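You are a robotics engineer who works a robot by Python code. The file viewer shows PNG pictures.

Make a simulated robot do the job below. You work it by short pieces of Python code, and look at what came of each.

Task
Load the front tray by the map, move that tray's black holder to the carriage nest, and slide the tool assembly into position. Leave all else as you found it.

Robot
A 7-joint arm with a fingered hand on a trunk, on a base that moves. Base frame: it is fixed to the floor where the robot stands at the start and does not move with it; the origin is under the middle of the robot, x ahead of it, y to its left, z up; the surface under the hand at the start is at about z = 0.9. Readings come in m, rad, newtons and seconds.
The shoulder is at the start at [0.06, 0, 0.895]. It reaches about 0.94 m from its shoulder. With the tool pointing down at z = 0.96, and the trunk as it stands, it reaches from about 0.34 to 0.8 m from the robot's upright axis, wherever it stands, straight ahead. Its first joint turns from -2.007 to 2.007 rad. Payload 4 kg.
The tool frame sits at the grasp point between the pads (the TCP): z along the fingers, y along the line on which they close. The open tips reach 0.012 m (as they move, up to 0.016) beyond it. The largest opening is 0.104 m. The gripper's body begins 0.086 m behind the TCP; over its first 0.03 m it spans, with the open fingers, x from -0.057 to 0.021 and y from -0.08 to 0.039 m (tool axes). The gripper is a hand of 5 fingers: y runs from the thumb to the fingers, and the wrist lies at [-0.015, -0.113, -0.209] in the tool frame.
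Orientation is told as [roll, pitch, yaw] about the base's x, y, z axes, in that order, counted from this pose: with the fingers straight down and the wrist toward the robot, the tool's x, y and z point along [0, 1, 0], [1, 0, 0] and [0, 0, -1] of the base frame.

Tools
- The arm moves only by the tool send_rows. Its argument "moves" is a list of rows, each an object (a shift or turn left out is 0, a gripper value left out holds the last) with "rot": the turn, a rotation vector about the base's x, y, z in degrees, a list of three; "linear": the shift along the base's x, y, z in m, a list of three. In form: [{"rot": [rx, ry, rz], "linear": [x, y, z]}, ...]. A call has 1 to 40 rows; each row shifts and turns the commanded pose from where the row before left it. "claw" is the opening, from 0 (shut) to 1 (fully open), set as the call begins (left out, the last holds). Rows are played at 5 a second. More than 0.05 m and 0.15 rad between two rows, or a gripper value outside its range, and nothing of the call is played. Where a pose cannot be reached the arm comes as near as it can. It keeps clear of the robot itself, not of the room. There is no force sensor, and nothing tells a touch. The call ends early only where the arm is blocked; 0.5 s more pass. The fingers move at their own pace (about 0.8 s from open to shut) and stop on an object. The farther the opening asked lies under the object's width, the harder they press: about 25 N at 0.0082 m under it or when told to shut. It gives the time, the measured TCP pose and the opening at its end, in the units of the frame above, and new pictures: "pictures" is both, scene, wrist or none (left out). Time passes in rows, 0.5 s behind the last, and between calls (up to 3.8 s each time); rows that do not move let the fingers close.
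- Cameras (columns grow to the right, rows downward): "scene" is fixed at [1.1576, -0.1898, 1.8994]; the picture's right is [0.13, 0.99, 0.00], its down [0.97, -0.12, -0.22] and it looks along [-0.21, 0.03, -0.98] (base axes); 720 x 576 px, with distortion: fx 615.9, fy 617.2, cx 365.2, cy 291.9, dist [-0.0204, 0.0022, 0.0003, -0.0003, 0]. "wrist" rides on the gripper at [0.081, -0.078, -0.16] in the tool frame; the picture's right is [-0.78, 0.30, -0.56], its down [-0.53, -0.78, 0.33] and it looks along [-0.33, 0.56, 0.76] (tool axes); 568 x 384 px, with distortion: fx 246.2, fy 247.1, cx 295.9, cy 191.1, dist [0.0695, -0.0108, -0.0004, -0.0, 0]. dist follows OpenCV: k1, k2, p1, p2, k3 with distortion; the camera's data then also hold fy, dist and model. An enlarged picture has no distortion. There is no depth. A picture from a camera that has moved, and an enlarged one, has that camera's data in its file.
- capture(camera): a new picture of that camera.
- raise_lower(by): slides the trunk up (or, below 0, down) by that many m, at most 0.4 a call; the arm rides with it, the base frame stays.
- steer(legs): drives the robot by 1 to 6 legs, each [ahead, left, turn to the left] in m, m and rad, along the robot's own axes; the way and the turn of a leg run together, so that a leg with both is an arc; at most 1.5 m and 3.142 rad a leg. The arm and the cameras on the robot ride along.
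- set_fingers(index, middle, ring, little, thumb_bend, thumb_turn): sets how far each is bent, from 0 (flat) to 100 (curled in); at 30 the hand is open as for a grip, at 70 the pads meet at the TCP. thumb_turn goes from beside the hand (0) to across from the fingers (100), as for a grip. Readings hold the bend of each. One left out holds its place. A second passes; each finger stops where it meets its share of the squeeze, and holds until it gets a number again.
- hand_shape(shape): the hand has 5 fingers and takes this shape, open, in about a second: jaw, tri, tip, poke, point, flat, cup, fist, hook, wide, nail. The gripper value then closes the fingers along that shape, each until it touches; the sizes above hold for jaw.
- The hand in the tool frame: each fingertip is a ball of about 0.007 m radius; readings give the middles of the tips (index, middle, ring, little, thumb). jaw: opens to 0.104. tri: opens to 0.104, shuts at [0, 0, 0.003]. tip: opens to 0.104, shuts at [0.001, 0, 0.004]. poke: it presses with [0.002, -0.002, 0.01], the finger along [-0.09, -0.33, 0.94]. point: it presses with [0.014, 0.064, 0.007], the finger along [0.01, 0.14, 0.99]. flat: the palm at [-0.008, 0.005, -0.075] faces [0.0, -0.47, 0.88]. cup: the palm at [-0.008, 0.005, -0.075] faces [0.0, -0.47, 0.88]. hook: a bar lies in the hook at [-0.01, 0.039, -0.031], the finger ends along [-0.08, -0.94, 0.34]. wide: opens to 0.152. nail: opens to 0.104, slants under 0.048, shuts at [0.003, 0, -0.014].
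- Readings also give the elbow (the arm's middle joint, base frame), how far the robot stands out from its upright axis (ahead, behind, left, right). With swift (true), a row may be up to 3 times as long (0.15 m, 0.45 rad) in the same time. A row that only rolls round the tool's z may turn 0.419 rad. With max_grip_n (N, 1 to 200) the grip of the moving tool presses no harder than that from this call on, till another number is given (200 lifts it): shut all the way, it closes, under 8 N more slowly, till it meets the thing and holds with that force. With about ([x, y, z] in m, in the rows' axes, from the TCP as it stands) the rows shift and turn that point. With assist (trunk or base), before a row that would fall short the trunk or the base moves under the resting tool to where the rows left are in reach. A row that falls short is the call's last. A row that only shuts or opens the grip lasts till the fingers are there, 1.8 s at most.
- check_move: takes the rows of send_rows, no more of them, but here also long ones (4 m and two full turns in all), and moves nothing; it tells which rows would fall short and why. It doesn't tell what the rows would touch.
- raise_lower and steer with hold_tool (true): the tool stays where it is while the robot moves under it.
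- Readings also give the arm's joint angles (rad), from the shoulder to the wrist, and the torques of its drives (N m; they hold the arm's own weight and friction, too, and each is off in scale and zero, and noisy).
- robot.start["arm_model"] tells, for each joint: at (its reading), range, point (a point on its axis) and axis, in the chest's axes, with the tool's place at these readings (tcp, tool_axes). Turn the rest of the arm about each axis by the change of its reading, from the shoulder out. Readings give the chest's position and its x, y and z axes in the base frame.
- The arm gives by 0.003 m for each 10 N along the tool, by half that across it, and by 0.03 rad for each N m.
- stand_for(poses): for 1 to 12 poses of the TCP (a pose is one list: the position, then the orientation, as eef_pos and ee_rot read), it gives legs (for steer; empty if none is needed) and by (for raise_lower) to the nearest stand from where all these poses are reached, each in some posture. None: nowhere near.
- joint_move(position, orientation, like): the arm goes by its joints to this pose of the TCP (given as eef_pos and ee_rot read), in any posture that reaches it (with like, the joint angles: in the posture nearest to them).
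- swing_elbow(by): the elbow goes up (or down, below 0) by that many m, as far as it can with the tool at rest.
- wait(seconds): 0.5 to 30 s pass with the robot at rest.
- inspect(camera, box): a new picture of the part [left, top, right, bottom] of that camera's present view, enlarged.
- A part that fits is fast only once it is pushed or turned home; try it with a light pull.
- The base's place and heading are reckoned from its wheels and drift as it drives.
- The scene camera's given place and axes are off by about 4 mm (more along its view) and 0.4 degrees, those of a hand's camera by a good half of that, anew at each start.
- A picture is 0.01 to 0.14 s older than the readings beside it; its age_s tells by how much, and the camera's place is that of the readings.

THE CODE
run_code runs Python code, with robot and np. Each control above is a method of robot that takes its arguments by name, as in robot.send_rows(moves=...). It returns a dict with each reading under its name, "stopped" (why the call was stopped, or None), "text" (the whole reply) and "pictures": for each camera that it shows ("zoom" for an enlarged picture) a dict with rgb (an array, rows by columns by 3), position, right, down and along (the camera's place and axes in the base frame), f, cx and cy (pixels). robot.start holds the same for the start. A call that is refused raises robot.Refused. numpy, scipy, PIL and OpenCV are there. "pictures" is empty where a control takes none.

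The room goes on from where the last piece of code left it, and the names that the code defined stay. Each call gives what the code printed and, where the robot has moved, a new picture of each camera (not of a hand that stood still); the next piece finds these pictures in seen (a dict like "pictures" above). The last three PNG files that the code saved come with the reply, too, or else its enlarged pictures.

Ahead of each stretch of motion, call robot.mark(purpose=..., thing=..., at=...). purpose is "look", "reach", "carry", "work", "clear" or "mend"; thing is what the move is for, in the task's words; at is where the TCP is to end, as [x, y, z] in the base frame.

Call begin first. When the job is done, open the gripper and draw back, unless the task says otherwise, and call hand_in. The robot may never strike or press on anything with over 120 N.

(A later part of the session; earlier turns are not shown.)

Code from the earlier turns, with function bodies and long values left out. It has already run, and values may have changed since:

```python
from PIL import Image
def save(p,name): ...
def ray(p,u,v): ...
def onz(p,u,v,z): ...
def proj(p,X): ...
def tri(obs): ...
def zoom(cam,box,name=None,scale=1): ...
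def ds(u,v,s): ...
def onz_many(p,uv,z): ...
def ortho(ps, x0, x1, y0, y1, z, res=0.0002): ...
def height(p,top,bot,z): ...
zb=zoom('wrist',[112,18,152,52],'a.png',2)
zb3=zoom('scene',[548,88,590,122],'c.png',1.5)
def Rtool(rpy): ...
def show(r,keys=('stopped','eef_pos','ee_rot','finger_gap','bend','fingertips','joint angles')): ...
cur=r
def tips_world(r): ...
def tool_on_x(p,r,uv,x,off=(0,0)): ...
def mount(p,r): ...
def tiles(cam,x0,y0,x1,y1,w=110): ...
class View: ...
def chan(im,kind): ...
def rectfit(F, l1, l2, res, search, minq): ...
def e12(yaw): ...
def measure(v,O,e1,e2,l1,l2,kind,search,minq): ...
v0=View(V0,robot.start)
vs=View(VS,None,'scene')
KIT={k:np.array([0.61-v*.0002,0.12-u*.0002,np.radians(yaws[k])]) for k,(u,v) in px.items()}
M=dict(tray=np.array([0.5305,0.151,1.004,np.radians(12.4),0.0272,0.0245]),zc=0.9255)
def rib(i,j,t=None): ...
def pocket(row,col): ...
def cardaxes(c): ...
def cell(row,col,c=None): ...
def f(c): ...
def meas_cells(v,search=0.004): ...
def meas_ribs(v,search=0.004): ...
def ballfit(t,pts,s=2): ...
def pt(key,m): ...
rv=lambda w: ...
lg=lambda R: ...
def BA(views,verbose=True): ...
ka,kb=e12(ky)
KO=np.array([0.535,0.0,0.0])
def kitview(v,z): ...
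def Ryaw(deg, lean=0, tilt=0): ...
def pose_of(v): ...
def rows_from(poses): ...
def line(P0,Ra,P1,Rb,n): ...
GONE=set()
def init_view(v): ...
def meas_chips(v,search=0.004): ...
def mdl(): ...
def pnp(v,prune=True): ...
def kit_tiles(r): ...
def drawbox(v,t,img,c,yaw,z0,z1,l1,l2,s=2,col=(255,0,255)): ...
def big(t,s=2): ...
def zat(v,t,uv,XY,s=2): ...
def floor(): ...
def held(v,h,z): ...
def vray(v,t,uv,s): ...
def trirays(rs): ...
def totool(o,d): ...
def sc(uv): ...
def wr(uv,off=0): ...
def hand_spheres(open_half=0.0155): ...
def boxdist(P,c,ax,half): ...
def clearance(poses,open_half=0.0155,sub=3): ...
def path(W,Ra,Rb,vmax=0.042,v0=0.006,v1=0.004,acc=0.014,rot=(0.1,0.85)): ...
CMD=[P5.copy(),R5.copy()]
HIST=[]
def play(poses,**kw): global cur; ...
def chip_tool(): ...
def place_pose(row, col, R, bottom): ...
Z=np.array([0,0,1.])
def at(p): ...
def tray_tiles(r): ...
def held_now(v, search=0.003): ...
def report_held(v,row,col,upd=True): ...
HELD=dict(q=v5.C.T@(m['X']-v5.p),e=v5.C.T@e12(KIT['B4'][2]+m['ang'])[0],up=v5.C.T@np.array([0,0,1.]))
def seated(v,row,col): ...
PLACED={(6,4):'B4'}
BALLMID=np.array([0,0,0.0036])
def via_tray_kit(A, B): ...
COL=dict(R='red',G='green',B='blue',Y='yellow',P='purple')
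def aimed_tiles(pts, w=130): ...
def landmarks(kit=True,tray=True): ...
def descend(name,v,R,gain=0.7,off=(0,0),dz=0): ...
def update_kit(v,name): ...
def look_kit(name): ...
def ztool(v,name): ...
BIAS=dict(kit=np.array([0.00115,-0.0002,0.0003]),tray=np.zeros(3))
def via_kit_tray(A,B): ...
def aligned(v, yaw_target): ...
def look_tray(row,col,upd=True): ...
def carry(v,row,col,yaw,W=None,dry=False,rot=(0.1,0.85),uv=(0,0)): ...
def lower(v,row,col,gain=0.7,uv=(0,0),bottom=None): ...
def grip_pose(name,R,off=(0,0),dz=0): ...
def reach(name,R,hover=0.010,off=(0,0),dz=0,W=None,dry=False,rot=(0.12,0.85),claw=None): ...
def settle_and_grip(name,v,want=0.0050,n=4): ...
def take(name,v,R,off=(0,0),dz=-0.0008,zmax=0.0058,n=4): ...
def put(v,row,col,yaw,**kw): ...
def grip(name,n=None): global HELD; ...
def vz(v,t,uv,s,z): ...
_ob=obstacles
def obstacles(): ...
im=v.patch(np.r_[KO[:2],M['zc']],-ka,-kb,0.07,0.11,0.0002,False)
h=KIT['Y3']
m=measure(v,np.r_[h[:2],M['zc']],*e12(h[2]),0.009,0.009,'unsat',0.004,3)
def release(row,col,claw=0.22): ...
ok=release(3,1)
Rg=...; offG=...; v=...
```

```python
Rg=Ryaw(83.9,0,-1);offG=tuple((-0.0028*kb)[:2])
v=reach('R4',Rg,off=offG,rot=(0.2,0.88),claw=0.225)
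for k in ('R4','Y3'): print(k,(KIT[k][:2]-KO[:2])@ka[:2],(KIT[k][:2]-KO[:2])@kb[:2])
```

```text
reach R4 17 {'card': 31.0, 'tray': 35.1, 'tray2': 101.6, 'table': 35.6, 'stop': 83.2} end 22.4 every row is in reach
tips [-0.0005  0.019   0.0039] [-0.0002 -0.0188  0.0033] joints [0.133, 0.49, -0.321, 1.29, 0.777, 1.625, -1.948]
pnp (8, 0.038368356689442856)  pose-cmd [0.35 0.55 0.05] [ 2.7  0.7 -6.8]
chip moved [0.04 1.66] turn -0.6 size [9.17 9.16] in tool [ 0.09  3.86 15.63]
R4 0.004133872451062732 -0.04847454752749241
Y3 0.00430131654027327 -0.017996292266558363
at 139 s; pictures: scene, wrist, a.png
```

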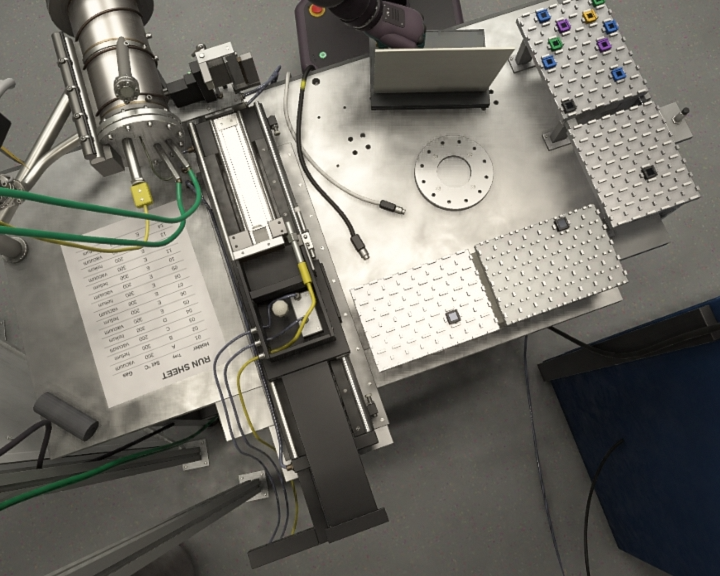

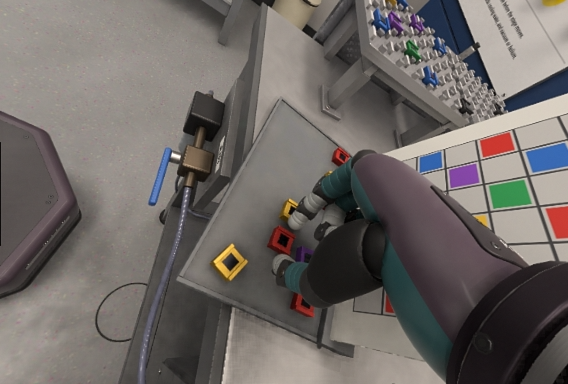

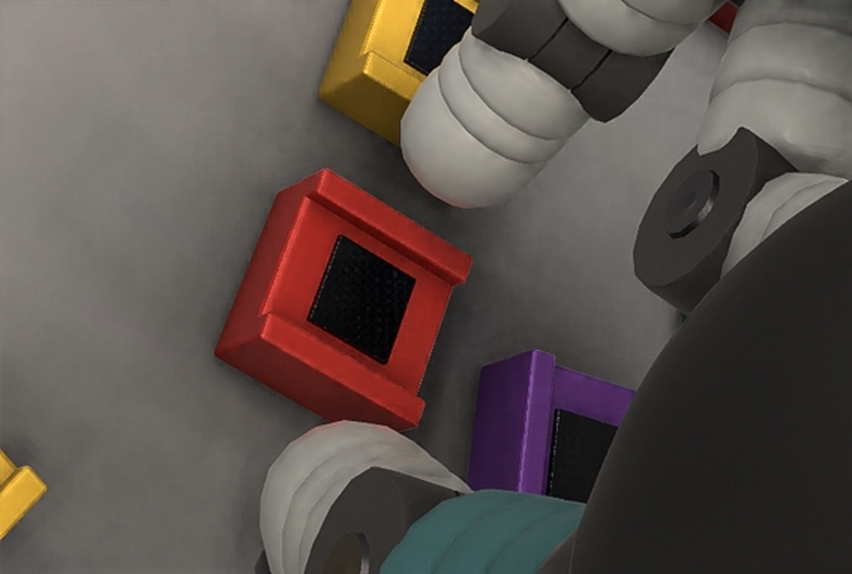

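```python
v,ok=take('R4',v,Rg,off=tuple((-0.0040*kb)[:2]),dz=-0.0013,zmax=0.0055);print(ok)
if ok: v=put(v,6,2,102)
```

```text
down [-0.0005  0.019   0.0039 -0.0002 -0.0188  0.0033]
pnp (5, 0.05056531226323341)  pose-cmd [-0.07  0.16  0.59] [ 1.4  1.4 -7.4]
chip moved [-0.03 -0.95] turn -0.1 size [9.2  9.17] in tool [-0.19  2.98  4.78]
z 4.73
closed [0.001  0.0132 0.0036] [ 0.0001 -0.0168  0.0014] dist 30.0 0.0204 [66.0, 97.0, 99.0, 100.0, 62.0, 100.0] 140.5
pnp (5, 0.04811851041031419)  pose-cmd [-0.21 -0.29  0.21] [ 1.   1.1 -7.3]
chip not found
False
at 140 s; pictures: scene, wrist, a.png
```

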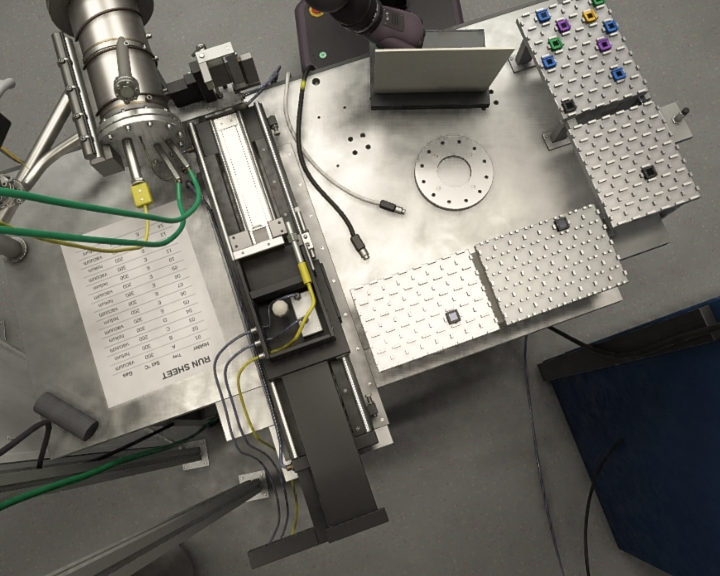

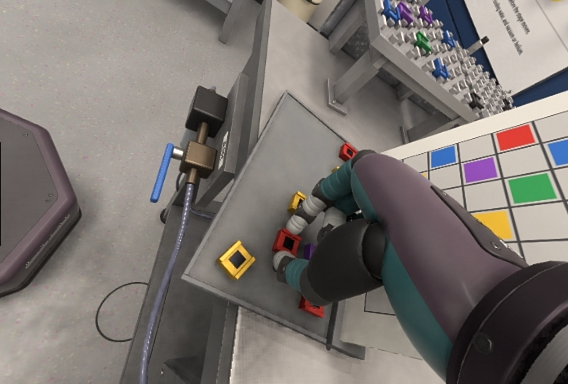

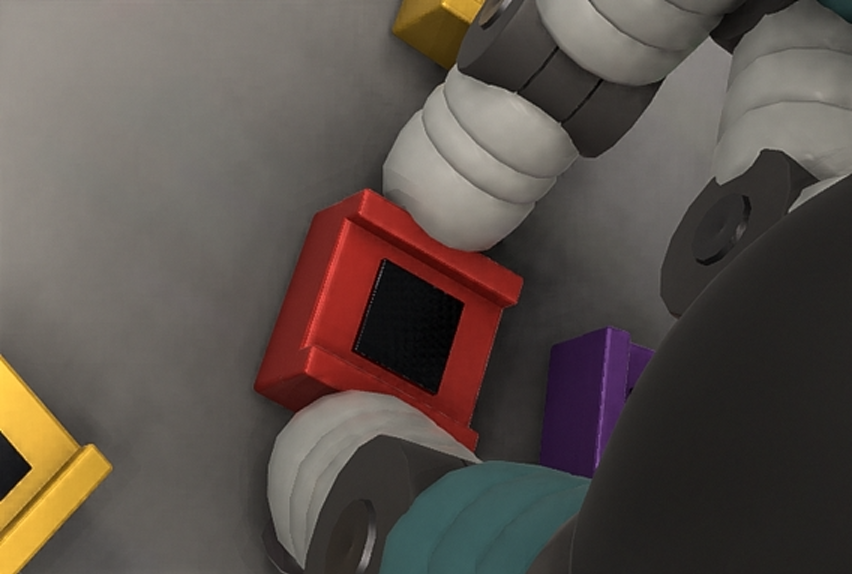

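```python
def find_in_hand(v,name):
    global HELD
    P,R=pose_of(v);c=P+R@BALLMID;h=KIT[name]
    m=measure(v,np.r_[c[:2],M['zc']],*e12(h[2]),0.009,0.009,'unsat',0.006,3)
    if m:
        v.m=m;HELD=dict(q=v.C.T@(m['X']-v.p),e=v.C.T@e12(h[2]+m['ang'])[0],up=v.C.T@Z,name=name);print('in tool',(chip_tool()*1e3).round(2),np.round(np.array(m['s'])*1e3,2))
    return m
_grip=grip
def grip(name,n=None):
    v=_grip(name)
    if v.m is None: find_in_hand(v,name)
    return v
if find_in_hand(v,'R4'): v=put(v,6,2,102)
```

```text
in tool [ 0.19 -1.19  4.33] [9.23 9.11]
carry 14 {'card': 31.3, 'tray': 26.5, 'tray2': 161.2, 'table': 35.9, 'stop': 85.0} ends 22.4 86.5 every row is in reach
tips [0.001  0.0132 0.0036] [-0.0007 -0.0153  0.0022] joints [-0.316, 0.513, -0.148, 0.993, 0.738, 1.621, -1.52]
pnp (15, 0.022981604756015923) 0 pose-cmd [-0.14  0.73 -1.06] [ 0.7  4.6 -5.9]
held: du -0.43 dv 0.45 bottom 7.94 yaw -0.1 | slip 0.11 0.30 size 9.20 9.17
aimed bottom 4.75
pnp (14, 0.06433480689770128) 0 pose-cmd [ 0.56  0.68 -0.61] [ 1.1  5.  -7.3]
held: du 0.54 dv -0.06 bottom 5.21 yaw -0.1 | slip -0.00 -0.00 size 9.19 9.17
at 145 s; pictures: scene, wrist, a.png
```

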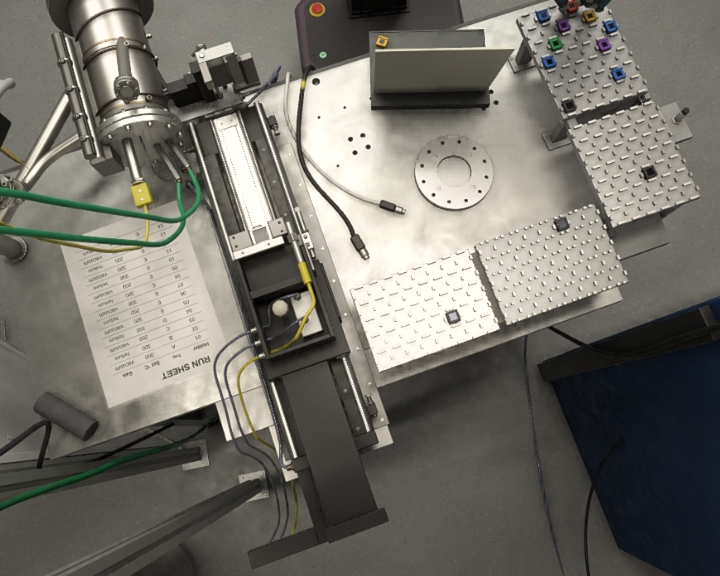

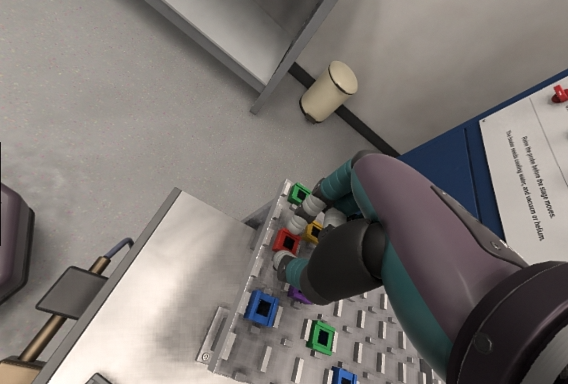

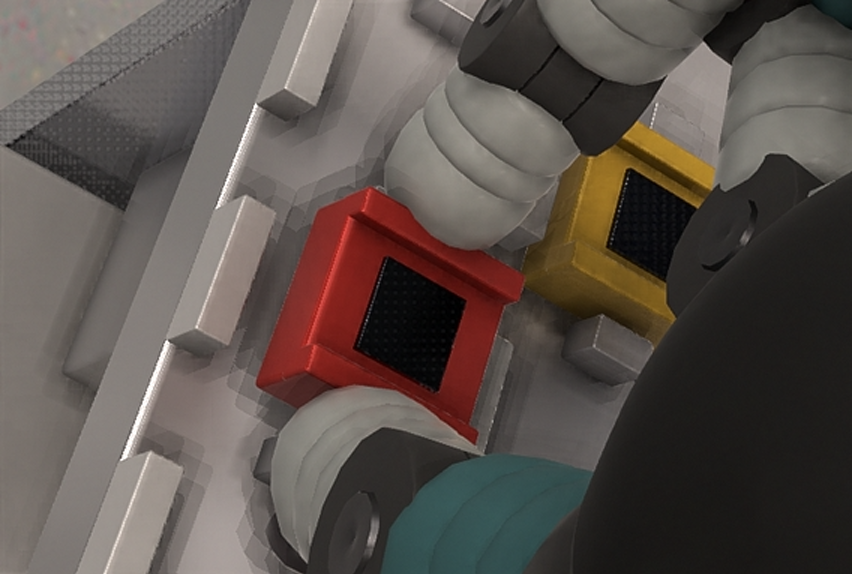

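```python
def release(row,col,claw=0.245,down=0.0):
    robot.mark(purpose='clear',thing=COL[HELD['name'][0]]+' holder in the front tray',at=at(CMD[0]))
    r=play([tuple(CMD),(CMD[0]-down*Z,CMD[1])],claw=claw);t=np.array(r['fingertips'])
    v=View(aimed_tiles(landmarks(False,True),150),cur);HIST[-1]['v']=v;init_view(v);meas_ribs(v,0.0035);q=pnp(v)
    s=seated(v,row,col);print('released: tips',t[0],t[4],q,'seat',s);PLACED[(row,col)]=HELD['name']
    Image.fromarray(big(v.t[-1],1.5)).save('b.png')
    return s is not None and abs(s[0])<3.1 and abs(s[1])<1.7 and abs(s[2])<10 and abs(s[3]-9.15)<0.2 and abs(s[4]-9.15)<0.2 and t[0,1]-t[4,1]>0.032
ok=release(6,2);print(ok)
KIT['Y3'][:2]+=(0.002*kb)[:2]
if ok:
    Rg=Ryaw(83.9,0,-1)
    v=reach('Y3',Rg)
```

```text
released: tips [-0.001   0.0194  0.0039] [-0.0008 -0.0198  0.0023] (14, 0.042186236264839784) seat [ 0.49 -0.28 -0.16  9.2   9.15]
True
reach Y3 13 {'card': 30.5, 'tray': 33.0, 'tray2': 166.6, 'table': 34.2, 'stop': 114.5} end 22.3 every row is in reach
tips [-0.001   0.0194  0.0039] [-0.0008 -0.0198  0.0023] joints [0.068, 0.471, -0.312, 1.314, 0.784, 1.578, -1.901]
pnp (12, 0.024134403593381672)  pose-cmd [ 1.12 -0.65  0.59] [ 4.2 -1.9 -3.7]
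chip moved [0.14 1.52] turn -1.5 size [9.18 9.17] in tool [ 0.91  2.01 16.14]
at 149 s; pictures: scene, wrist, b.png, a.png
```

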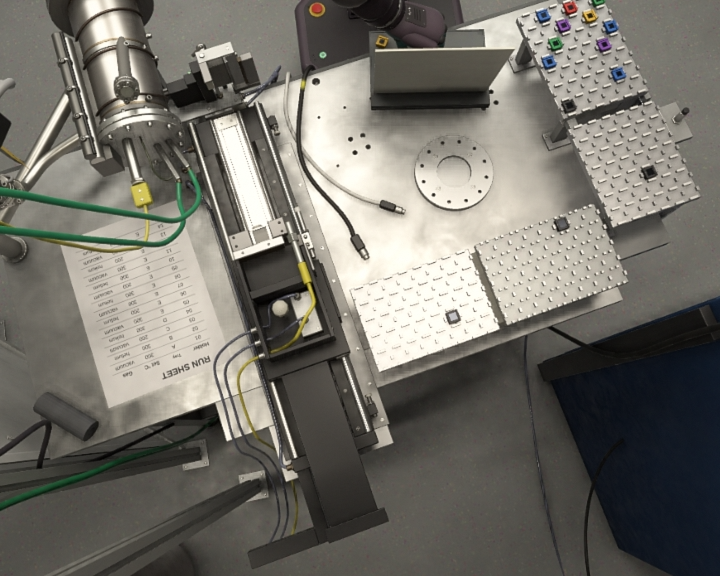

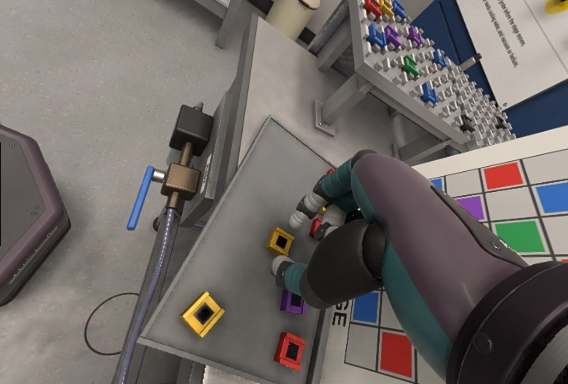

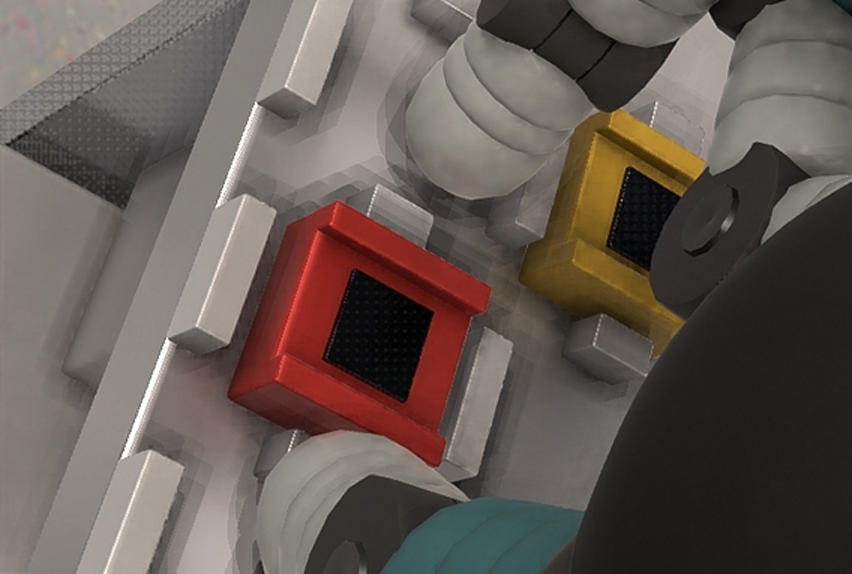

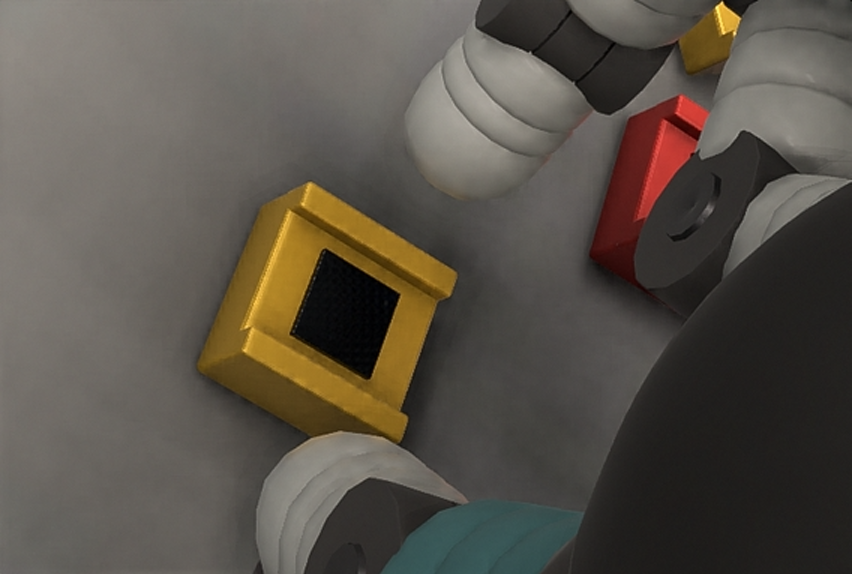

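```python
Rg=Ryaw(82.7,0,-1)
v,ok=take('Y3',v,Rg,dz=-0.001,zmax=0.0056);print(ok)
if ok: v=put(v,3,3,12,rot=(0.15,0.85))
```

```text
down [-0.001   0.0194  0.0039 -0.0008 -0.0198  0.0023]
pnp (2, 0.007042116718254818)  pose-cmd [ 0.5  -0.09  0.61] [ 1.2 -2.  -6.1]
chip moved [ 0.03 -0.54] turn 0.1 size [9.26 9.17] in tool [-0.42 -0.76  4.82]
z 4.83
closed [0.0002 0.0154 0.004 ] [ 0.0002 -0.0157  0.0029] dist 31.1 0.0153 [62.0, 93.0, 95.0, 96.0, 63.0, 100.0] 150.7
pnp (2, 0.0012262523364856986)  pose-cmd [0.55 0.73 0.66] [ 1.1 -0.5 -7.1]
chip moved [-0.1   1.58] turn -0.8 size [9.24 9.11] in tool [-0.32  0.54  4.9 ]
True
carry 16 {'card': 32.2, 'tray': 28.9, 'tray2': 96.9, 'table': 38.8, 'stop': 119.7} ends 22.4 83.5 every row is in reach
tips [0.0008 0.0143 0.0035] [ 0.0002 -0.0157  0.0029] joints [-0.62, 0.4, -0.34, 1.173, 0.059, 0.929, 0.11]
pnp (28, 0.0489783230294163) 0 pose-cmd [ 0.6  -0.11 -1.11] [-3.1 -1.7  1. ]
held: du -0.69 dv -0.69 bottom 7.89 yaw 0.4 | slip -0.16 -0.72 size 9.06 9.09
aimed bottom 4.21
pnp (27, 0.02275187883073609) 0 pose-cmd [-0.8   1.01 -0.34] [ 4.2 -2.1 -1.4]
held: du -1.02 dv 1.52 bottom 4.98 yaw -0.1 | slip -0.31 0.31 size 9.03 9.23
at 156 s; pictures: scene, wrist, a.png
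```

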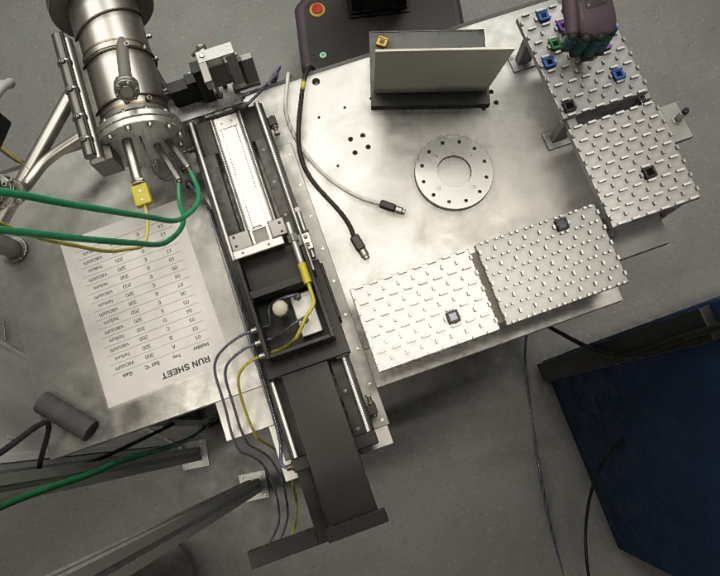

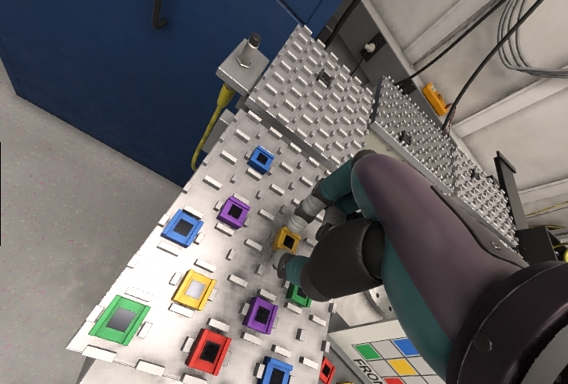

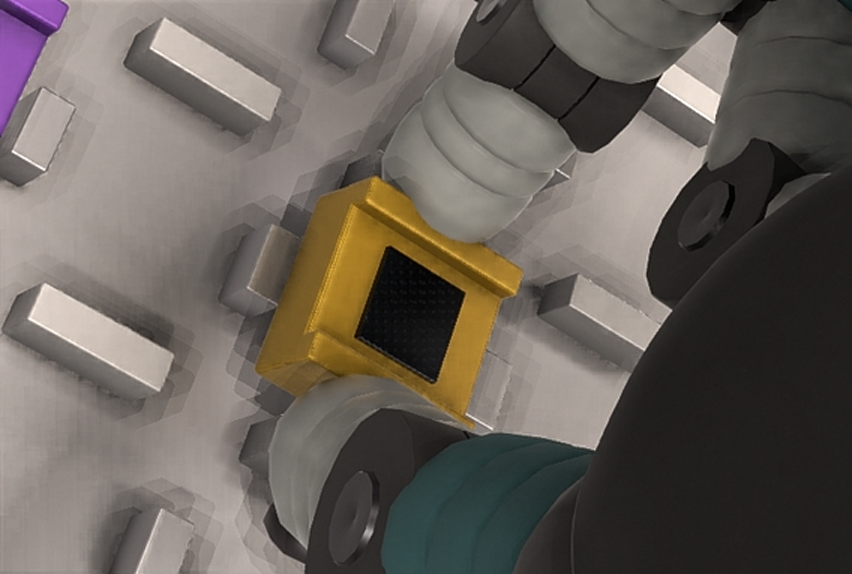

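```python
def recentre(v,row,col,uv=(0,0),gain=0.9,down=0.0005):
    o,dy=v.h;a,b=e12(M['tray'][3]);o=o-np.r_[uv,0];A=CMD[0]
    T=A-gain*(o[0]*a+o[1]*b)
    play([tuple(CMD),((A+T)/2+0.0012*Z,CMD[1]),(T+0.0008*Z,CMD[1]),(T-down*Z,CMD[1])])
    return look_tray(row,col,False)
v=recentre(v,3,3)
```

```text
pnp (29, 0.043077679728683545) 0 pose-cmd [-0.13  0.05 -0.05] [ 3.9 -2.2 -1.3]
held: du 0.24 dv -1.15 bottom 4.77 yaw -0.1 | slip -0.08 0.19 size 9.00 9.15
at 157 s; pictures: scene, wrist, a.png
```

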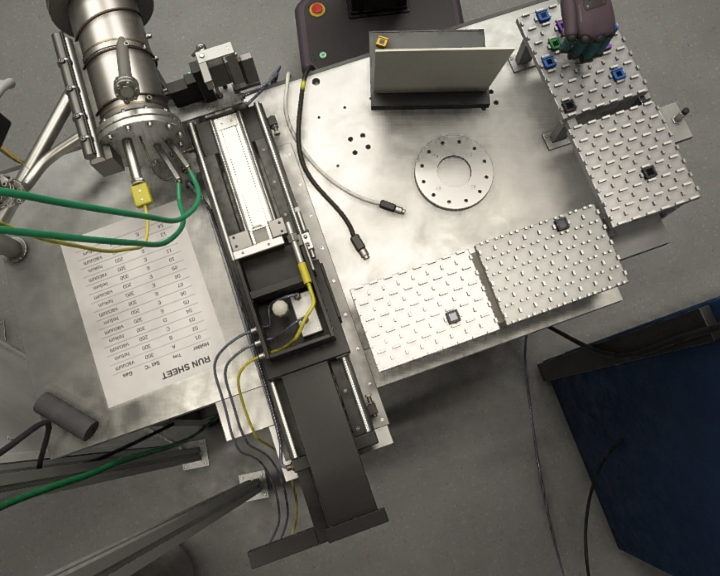

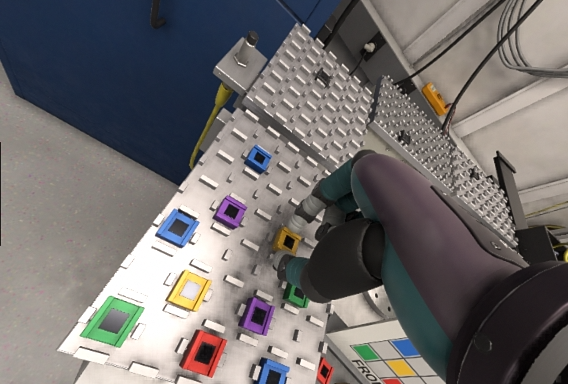

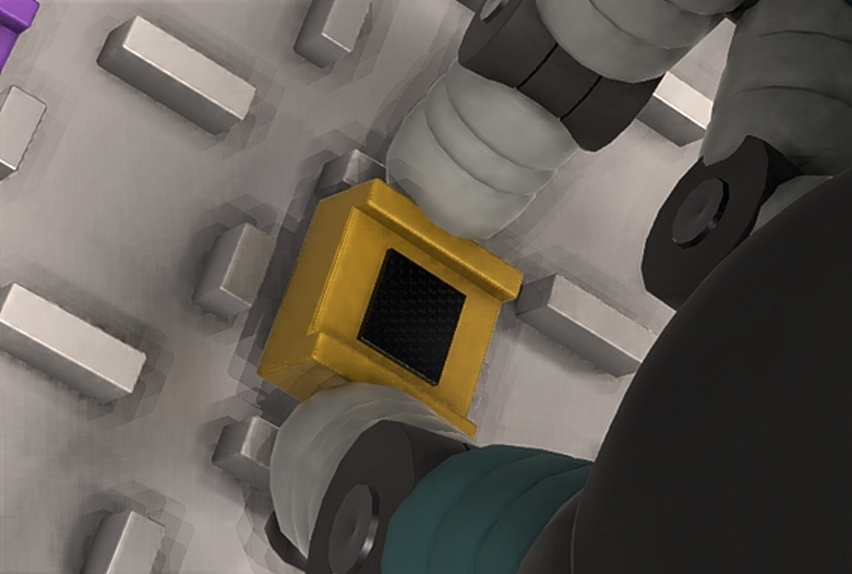

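```python
ok=release(3,3);print(ok)
if ok:
    Rg=Ryaw(np.degrees(KIT['Y4'][2])-90,0,-0.5)
    v=reach('Y4',Rg,rot=(0.25,0.88))
```

```text
released: tips [-0.0002  0.0192  0.0038] [-0.0006 -0.0206  0.0024] (30, 0.04535577168172063) seat [-0.01 -0.37  0.79  9.17  9.21]
True
reach Y4 15 {'card': 74.3, 'tray': 35.8, 'tray2': 103.3, 'table': 35.5, 'stop': 165.8} end 65.8 every row is in reach
tips [-0.0002  0.0192  0.0038] [-0.0006 -0.0206  0.0024] joints [-0.419, -0.021, -0.531, 1.892, -0.37, 0.675, 0.583]
pnp (7, 0.02272111336963806)  pose-cmd [-0.9   0.3   0.99] [-2.1 -1.  -3.7]
chip moved [-0.05  0.03] turn -0.1 size [9.2  9.15] in tool [ 0.69  1.03 16.5 ]
at 162 s; pictures: scene, wrist, b.png, a.png
```

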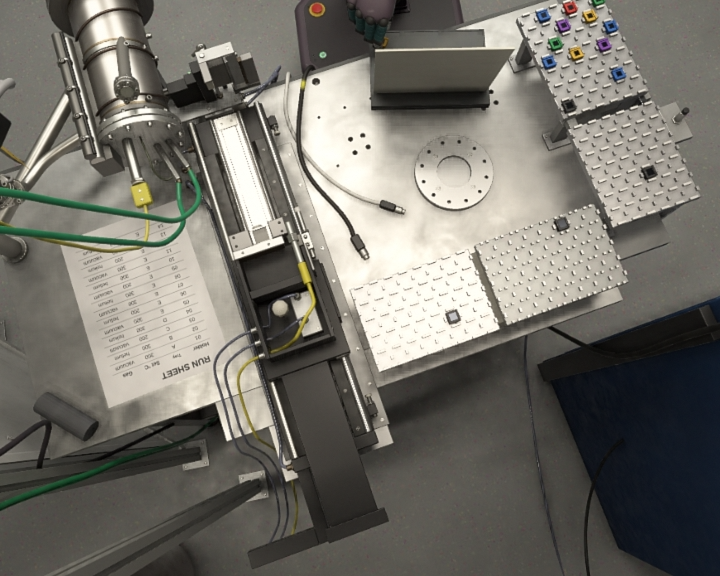

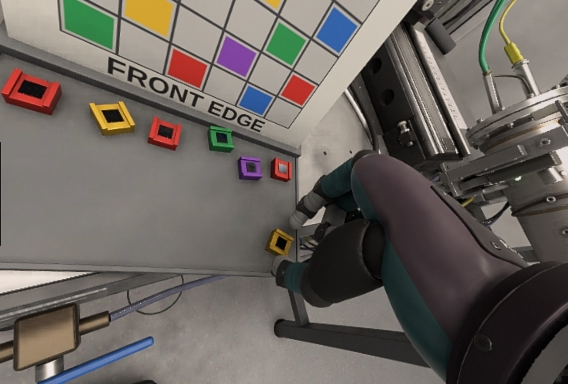

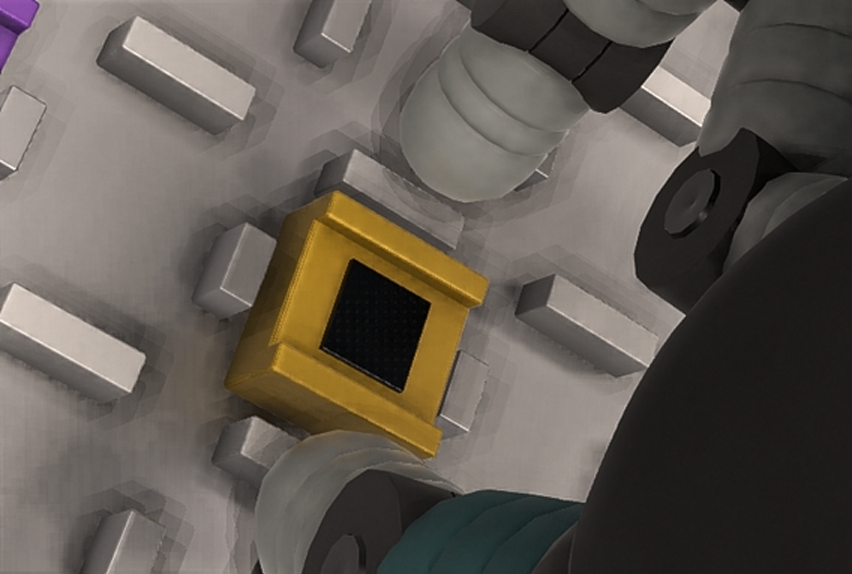

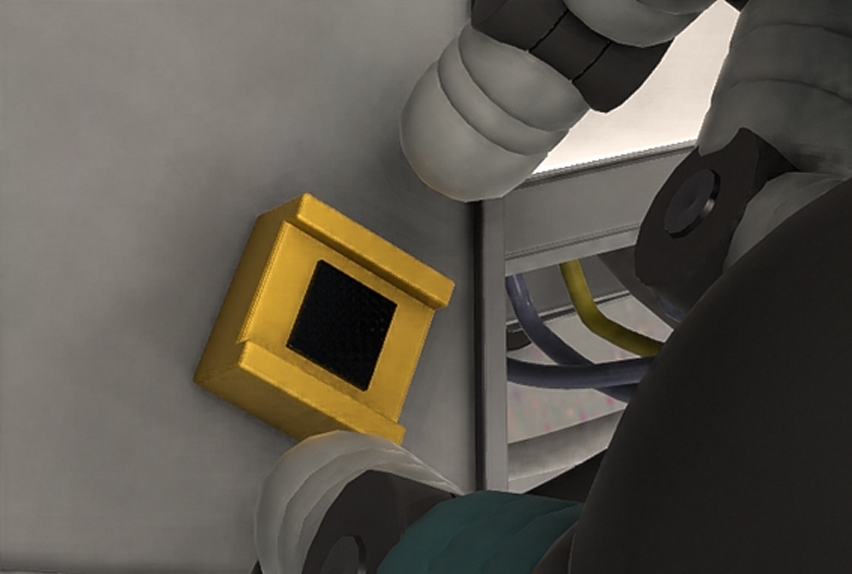

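```python
v,ok=take('Y4',v,Rg,off=tuple((0.0007*ka)[:2]),dz=-0.0008,zmax=0.0057);print(ok)
if ok: v=put(v,0,2,12,rot=(0.1,0.7))
```

```text
down [-0.0002  0.0192  0.0038 -0.0006 -0.0206  0.0024]
pnp (7, 0.025465749134879728)  pose-cmd [-1.35  0.51  0.65] [-1.8  0.2 -2.9]
chip moved [-0.06 -0.03] turn 0.1 size [9.25 9.19] in tool [-0.31  0.13  4.92]
z 4.92
closed [0.0006 0.0153 0.0032] [ 0.0007 -0.0166  0.0017] dist 31.9 0.0193 [64.0, 97.0, 98.0, 99.0, 62.0, 100.0] 164.1
pnp (7, 0.026897235131865566)  pose-cmd [-1.72  0.23  0.49] [-1.8  0.1 -3.4]
chip moved [0.01 0.27] turn 0.3 size [9.24 9.15] in tool [0.17 0.03 4.75]
True
carry 17 {'card': 75.1, 'tray': 28.6, 'tray2': 32.7, 'table': 38.7, 'stop': 167.9} ends 65.6 112.3 every row is in reach
tips [0.0006 0.0153 0.0032] [-0.0001 -0.0164  0.0028] joints [-0.531, 0.702, -0.298, 0.703, 0.105, 1.105, 0.147]
pnp (14, 0.060368514616868124) 0 pose-cmd [-0.57  0.6   0.27] [ 0.6 -0.6 -4.6]
held: du -1.50 dv 0.77 bottom 9.27 yaw -1.0 | slip 0.67 0.54 size 9.12 9.17
aimed bottom 4.35
pnp (15, 0.10280865359255423) 0 pose-cmd [-0.25 -0.48  0.18] [-0.8 -2.5 -4.4]
held: du -0.36 dv -0.87 bottom 4.25 yaw 0.0 | slip 0.04 -0.01 size 9.08 9.18
at 169 s; pictures: scene, wrist, a.png
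```

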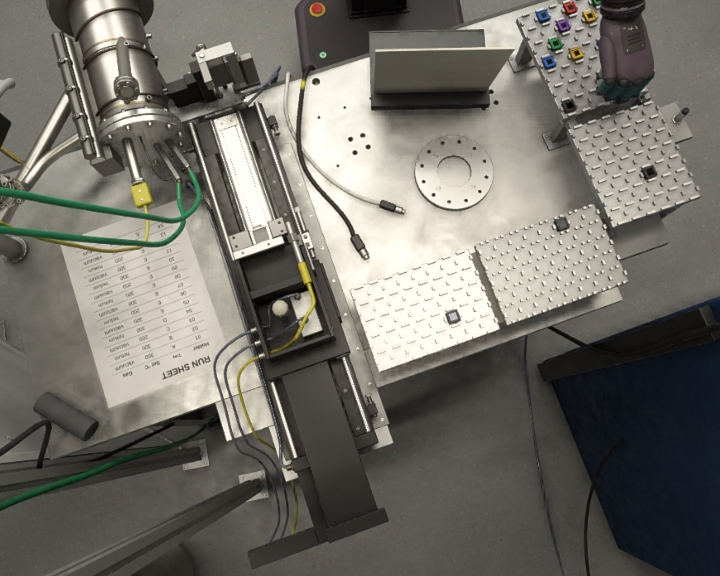

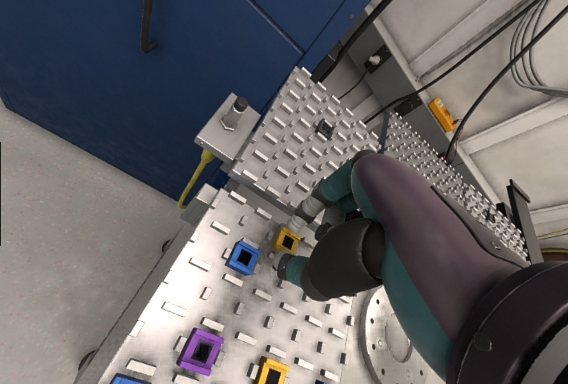

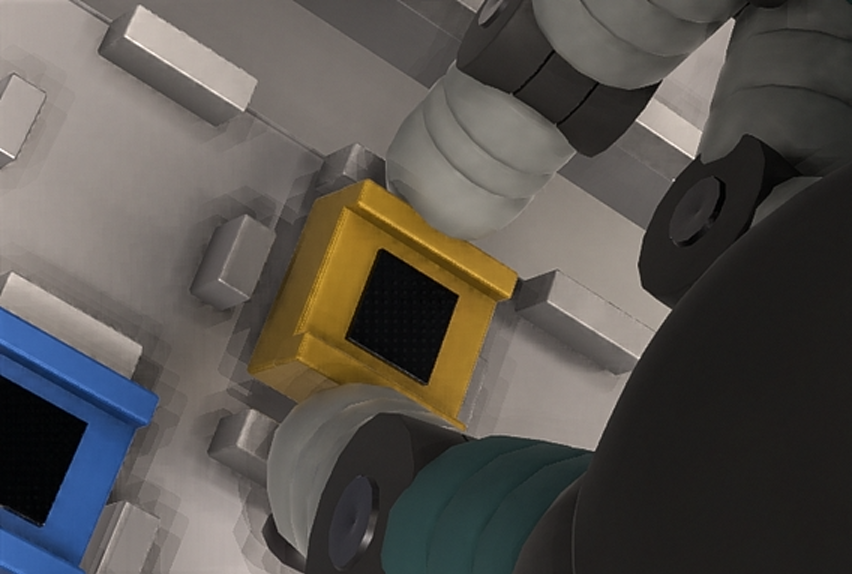

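```python
ok=release(0,2,claw=0.235);print(ok)
def discs_clear(name,R,off,half,gone):
    G=grip_pose(name,R,off);out=[]
    for y,r_in in ((half,0.0075),(-half,0.008)):
        c=G+R@np.array([0,y,0.0036]);best=(9,'')
        for k,h in KIT.items():
            if k in gone or k==name: continue
            a,b=e12(h[2]);q=np.abs([(c[:2]-h[:2])@a[:2],(c[:2]-h[:2])@b[:2]])-0.009
            best=min(best,(round((np.linalg.norm(np.clip(q,0,None))-r_in)*1e3,1),k))
        out.append(best)
    return out
for name in ('P1','Y1','R1','R2','R3','G1'):
    hy=np.degrees(KIT[name][2]);print(name,round(hy,1),np.round([(KIT[name][:2]-KO[:2])@ka[:2]*1e3,(KIT[name][:2]-KO[:2])@kb[:2]*1e3],1))
    for yaw in [y for y in hy+np.arange(-270,271,90) if -120<y<130]:
        s=[]
        for lean in (-30,-20,-10,0,10,20,30):
            R=Ryaw(yaw,lean,0);G=grip_pose(name,R);S=hand_spheres(0.019);P=S[:,:3]@R.T+G
            c=clearance([(G,R)],0.019);up=S[:,2]<-0.02;s.append('%d:%.0f/%.0f/%.0f'%(lean,c['card'],c['tray'],((P[up,2]-S[up,3]).min()-floor())*1e3))
        print('   yaw %.0f'%yaw,'rail' if abs((yaw-hy)%180-90)<1 else 'low ',discs_clear(name,Ryaw(yaw),(0,0),0.0185,GONE),*s)
```

```text
released: tips [0.0013 0.0188 0.0049] [-0.0001 -0.0204  0.0027] (15, 0.06719091788559396) seat [ 0.55 -1.06 -1.81  9.2   9.21]
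True
P1 95.4 [ 32.9 -50. ]
   yaw -85 low  [(np.float64(-3.1), 'R3'), (np.float64(7.7), 'G1')] -30:-39/89/25 -20:-18/96/27 -10:-17/97/28 0:-14/96/29 10:17/96/27 20:26/101/23 30:26/108/18
   yaw 5 rail [(np.float64(6.9), 'G1'), (9, '')] -30:6/56/25 -20:5/76/27 -10:4/101/28 0:2/129/29 10:0/157/27 20:-2/186/23 30:-4/190/18
   yaw 95 low  [(np.float64(7.8), 'G1'), (np.float64(-3.6), 'R3')] -30:25/155/25 -20:21/155/27 -10:10/155/28 0:-1/155/29 10:-24/155/27 20:-45/156/23 30:-21/156/18
Y1 27.5 [40.5 47.6]
   yaw -62 rail [(np.float64(-1.9), 'R2'), (np.float64(3.7), 'R1')] -30:-15/-10/25 -20:-10/15/27 -10:2/31/28 0:8/35/29 10:12/42/27 20:12/51/23 30:12/63/18
   yaw 28 low  [(9, ''), (np.float64(4.7), 'R2')] -30:4/36/25 -20:-0/50/27 -10:-5/63/28 0:-10/78/29 10:-15/91/27 20:-12/94/23 30:-18/94/18
   yaw 118 rail [(np.float64(3.9), 'R1'), (np.float64(-2.1), 'R2')] -30:11/68/25 -20:10/66/27 -10:-18/64/28 0:-46/60/29 10:-47/56/27 20:-26/52/23 30:-26/50/18
R1 -6.1 [41.1 83.3]
   yaw -96 rail [(np.float64(-2.3), 'Y1'), (9, '')] -30:-17/14/25 -20:-6/18/27 -10:11/19/28 0:21/16/29 10:21/11/27 20:21/2/23 30:21/-3/18
   yaw -6 low  [(9, ''), (9, '')] -30:-4/-10/25 -20:-4/14/27 -10:-4/28/28 0:-4/41/29 10:-5/55/27 20:-6/59/23 30:-7/59/18
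   yaw 84 rail [(9, ''), (np.float64(-2.9), 'Y1')] -30:20/19/25 -20:9/23/27 -10:-2/27/28 0:-10/31/29 10:-27/33/27 20:-50/35/23 30:-23/37/18
R2 -6.1 [41.1 17.5]
   yaw -96 rail [(np.float64(6.6), 'G1'), (np.float64(-7.1), 'Y1')] -30:-50/60/25 -20:-26/60/27 -10:-16/56/28 0:-22/50/29 10:-7/41/27 20:21/34/23 30:21/32/18
   yaw -6 low  [(9, ''), (9, '')] -30:-5/-7/25 -20:-4/18/27 -10:-4/41/28 0:-4/65/29 10:-5/91/27 20:-6/116/23 30:-7/122/18
   yaw 84 rail [(np.float64(-6.4), 'Y1'), (np.float64(6.0), 'G1')] -30:20/84/25 -20:8/86/27 -10:-3/89/28 0:-11/93/29 10:-27/95/27 20:-50/97/23 30:-23/99/18
R3 -6.1 [ 41.  -81.5]
   yaw -96 rail [(9, ''), (np.float64(-2.6), 'P1')] -30:-50/131/25 -20:-34/131/27 -10:-16/127/28 0:-22/119/29 10:-7/110/27 20:21/104/23 30:21/102/18
   yaw -6 low  [(9, ''), (9, '')] -30:-5/48/25 -20:-4/74/27 -10:-4/105/28 0:-4/136/29 10:-5/168/27 20:-4/198/23 30:-4/218/18
   yaw 84 rail [(np.float64(-2.1), 'P1'), (9, '')] -30:20/182/25 -20:8/184/27 -10:-3/185/28 0:-11/188/29 10:-18/189/27 20:-18/191/23 30:-14/193/18
G1 96.8 [ 52.2 -22.2]
   yaw -83 low  [(np.float64(8.2), 'P1'), (np.float64(4.7), 'R2')] -30:-49/74/25 -20:-20/80/27 -10:-26/82/28 0:-30/80/29 10:1/77/27 20:7/77/23 30:6/80/18
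   yaw 7 rail [(9, ''), (np.float64(5.7), 'P1')] -30:-11/28/25 -20:-11/49/27 -10:-11/76/28 0:-12/104/29 10:-12/133/27 20:-16/161/23 30:-14/167/18
   yaw 97 low  [(np.float64(5.1), 'R2'), (np.float64(8.1), 'P1')] -30:6/132/25 -20:3/133/27 -10:-8/133/28 0:-21/134/29 10:-50/134/27 20:-25/135/23 30:-20/136/18
at 170 s; pictures: scene, wrist, b.png
```

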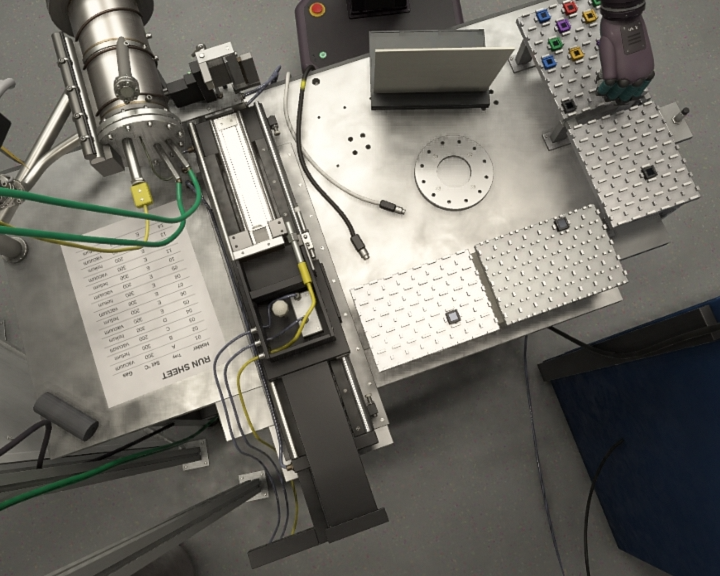

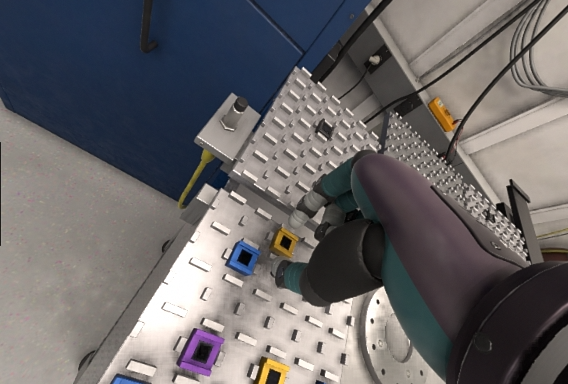

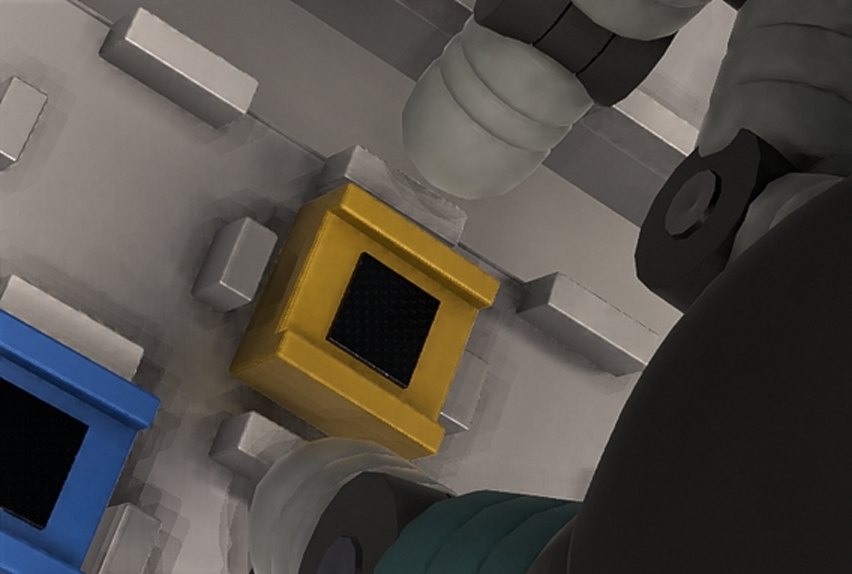

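```python
a,b=e12(M['tray'][3]);pc=pocket(0,5)
def inpk(X): d=X-pc;return np.round([d@a*1e3,d@b*1e3,d[2]*1e3+5],2)
S1=trirays([vray(vs,zb3,(454,463),1.5),vray(v0,zb,(739,442),2)]);S2=trirays([vray(vs,zb3,(658,395),1.5),vray(v0,zb,(438,272),2)])
print(inpk(S1[0]),S1[1],inpk(S2[0]),S2[1])
zr=pc[2]-0.005+0.0088
print([inpk(vz(vs,zb3,uv,1.5,zr)) for uv in [(388,358),(487,586),(725,507),(624,283)]])
print([inpk(vz(v0,zb,uv,2,zr)) for uv in [(484,174),(343,353),(694,560),(827,368)]])
print('short ribs',[inpk(vz(vs,zb3,uv,1.5,pc[2])) for uv in [(330,483),(373,467),(413,552),(367,567)]],[inpk(vz(vs,zb3,uv,1.5,pc[2])) for uv in [(706,359),(744,439)]])
print(cur['joint angles'],cur['elbow'])
for yaw,lean in ((-78,0),(-78,15),(-78,22),(102,-25)):
    R=Ryaw(yaw,lean,0);G=pc+0.008*a+0.03*Z
    ps=path([CMD[0],CMD[0]+0.04*Z,G+0.02*Z,G],CMD[1],R,rot=(0.2,0.95))
    print(yaw,lean,len(ps),clearance(ps[2:],0.019),robot.check_move(moves=rows_from(ps))['text'].split('fingertips')[0])
```

```text
[-0.01 -7.56  9.46] [0.0, 0.0] [-0.06  7.6   9.38] [0.01, 0.01]
[array([-9.01, -8.37,  8.8 ]), array([ 8.92, -8.73,  8.8 ]), array([8.93, 8.89, 8.8 ]), array([-8.79,  9.07,  8.8 ])]
[array([8.87, 8.8 , 8.8 ]), array([-8.34,  8.93,  8.8 ]), array([-8.98, -8.75,  8.8 ]), array([ 9.22, -8.71,  8.8 ])]
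short ribs [array([ -3.26, -13.87,   5.  ]), array([ -3.38, -10.62,   5.  ]), array([  3.4 , -10.55,   5.  ]), array([  3.38, -13.96,   5.  ])] [array([-3.21, 14.11,  5.  ]), array([ 3.19, 14.17,  5.  ])]
[-0.522, 0.702, -0.288, 0.716, 0.112, 1.091, 0.122] [0.2546, 0.1105, 1.1627]
-78 0 15 {'card': 63.5, 'tray': 19.0, 'tray2': 26.8, 'table': 111.8, 'stop': 429.3} would fall short: row 7, 8, 9, 10, 11, 12, 13 (row 7: joint 4 at its end (1 is at the shoulder); short by 0.003 m and 0.052 rad; the last pose is in reach with the trunk moved by 0.25 m; with assist the robot looks for a place from which the rows are in reach)

-78 15 15 {'card': 56.9, 'tray': 19.1, 'tray2': 26.3, 'table': 111.9, 'stop': 423.1} would fall short: row 12, 13 (row 12: joint 4 at its end (1 is at the shoulder); short by 0.006 m and 0.105 rad; the last pose is in reach with the trunk moved by 0.05 m; with assist the robot looks for a place from which the rows are in reach)

-78 22 15 {'card': 54.8, 'tray': 19.3, 'tray2': 26.2, 'table': 112.1, 'stop': 420.7} every row is in reach

102 -25 15 {'card': 14.7, 'tray': 19.4, 'tray2': 26.1, 'table': 112.1, 'stop': 310.6} every row is in reach
at 170 s; pictures: scene, wrist
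```

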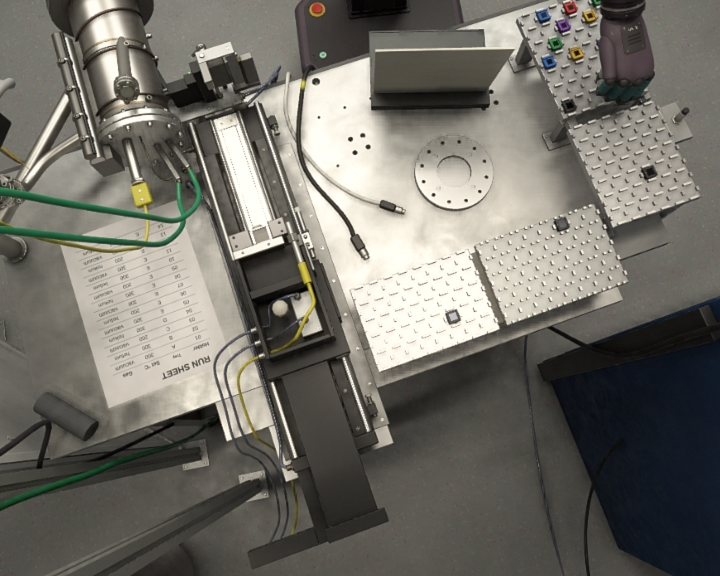

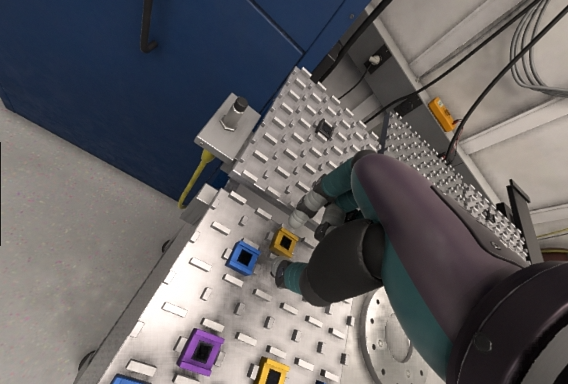

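```python
COL['K']='black'
Rk=Ryaw(np.degrees(M['tray'][3])-90,20,0)
def ball_pose(c,R): return c-R@(BALLMID+[0.0002,0,0])
def black_pose(u,h,R=None,vv=0): return ball_pose(pocket(0,5)+u*a+vv*b+(h-0.005)*Z,Rk if R is None else R)
robot.mark(purpose='reach',thing="front tray's black holder, before its neighbours wall it in",at=at(black_pose(-0.005,0.0118)))
r=robot.raise_lower(by=0.10);cur=r;CMD[0]=CMD[0]+0.10*Z;print(r['eef_pos'],CMD[0],r['chest position'])
H=black_pose(-0.005,0.021)
ps=path([CMD[0],H+0.045*Z,H],CMD[1],Rk,rot=(0.0,0.85));cm=robot.check_move(moves=rows_from(ps))['text'];print(len(ps),clearance(ps,0.019),cm)
assert cm.startswith('every')
r=play(ps);show(r);print(r['elbow'])
def look_black():
    v=View(aimed_tiles(landmarks(False,True),150),cur);HIST[-1]['v']=v;init_view(v);meas_ribs(v,0.0035);q=pnp(v)
    P,R=pose_of(v);print('pnp',q,len(getattr(v,'bad','')),'pose-cmd',((P-CMD[0])*1e3).round(2),(lg(R@CMD[1].T)*1e3).round(1))
    t=np.array(cur['fingertips']);print('ball mid in pocket',inpk(P+R@BALLMID),'index',inpk(P+R@t[0]),'thumb',inpk(P+R@t[4]))
    Image.fromarray(big(v.t[-1],1.5)).save('a.png');return v
v=look_black()
```

```text
[0.6942, 0.2656, 1.111] [0.6934 0.2659 1.1124] [0.0014, 0.0024, 0.9921]
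15 {'card': 51.3, 'tray': 8.5, 'tray2': 31.0, 'table': 101.3, 'stop': 415.5} every row is in reach
fingertips at the last pose, as now bent (base frame): [[0.708, 0.174, 1.017], [0.677, 0.192, 1.063], [0.659, 0.191, 1.064], [0.647, 0.19, 1.067], [0.699, 0.213, 1.018]]
stopped None
eef_pos [0.7026, 0.1919, 1.0208]
ee_rot [0.344, -0.004, -1.363]
finger_gap 0.0253
bend [60.0, 93.0, 95.0, 96.0, 62.0, 100.0]
fingertips [[-0.0003, 0.02, 0.0047], [-0.0089, -0.0041, -0.0482], [-0.025, -0.0075, -0.055], [-0.0361, -0.0076, -0.0621], [0.0001, -0.0201, 0.0029]]
joint angles [-0.81, 0.927, -0.85, 0.806, -0.031, 1.34, 1.784]
[0.2531, 0.2046, 1.1997]
pnp (8, 0.03634386752041127) 0 pose-cmd [-0.56 -1.3   0.27] [-4.9  3.5 -1.8]
ball mid in pocket [-6.02 -1.17 21.19] index [ -5.97 -21.17  20.14] thumb [-6.13 18.94 21.8 ]
at 175 s; pictures: scene, wrist, a.png
```

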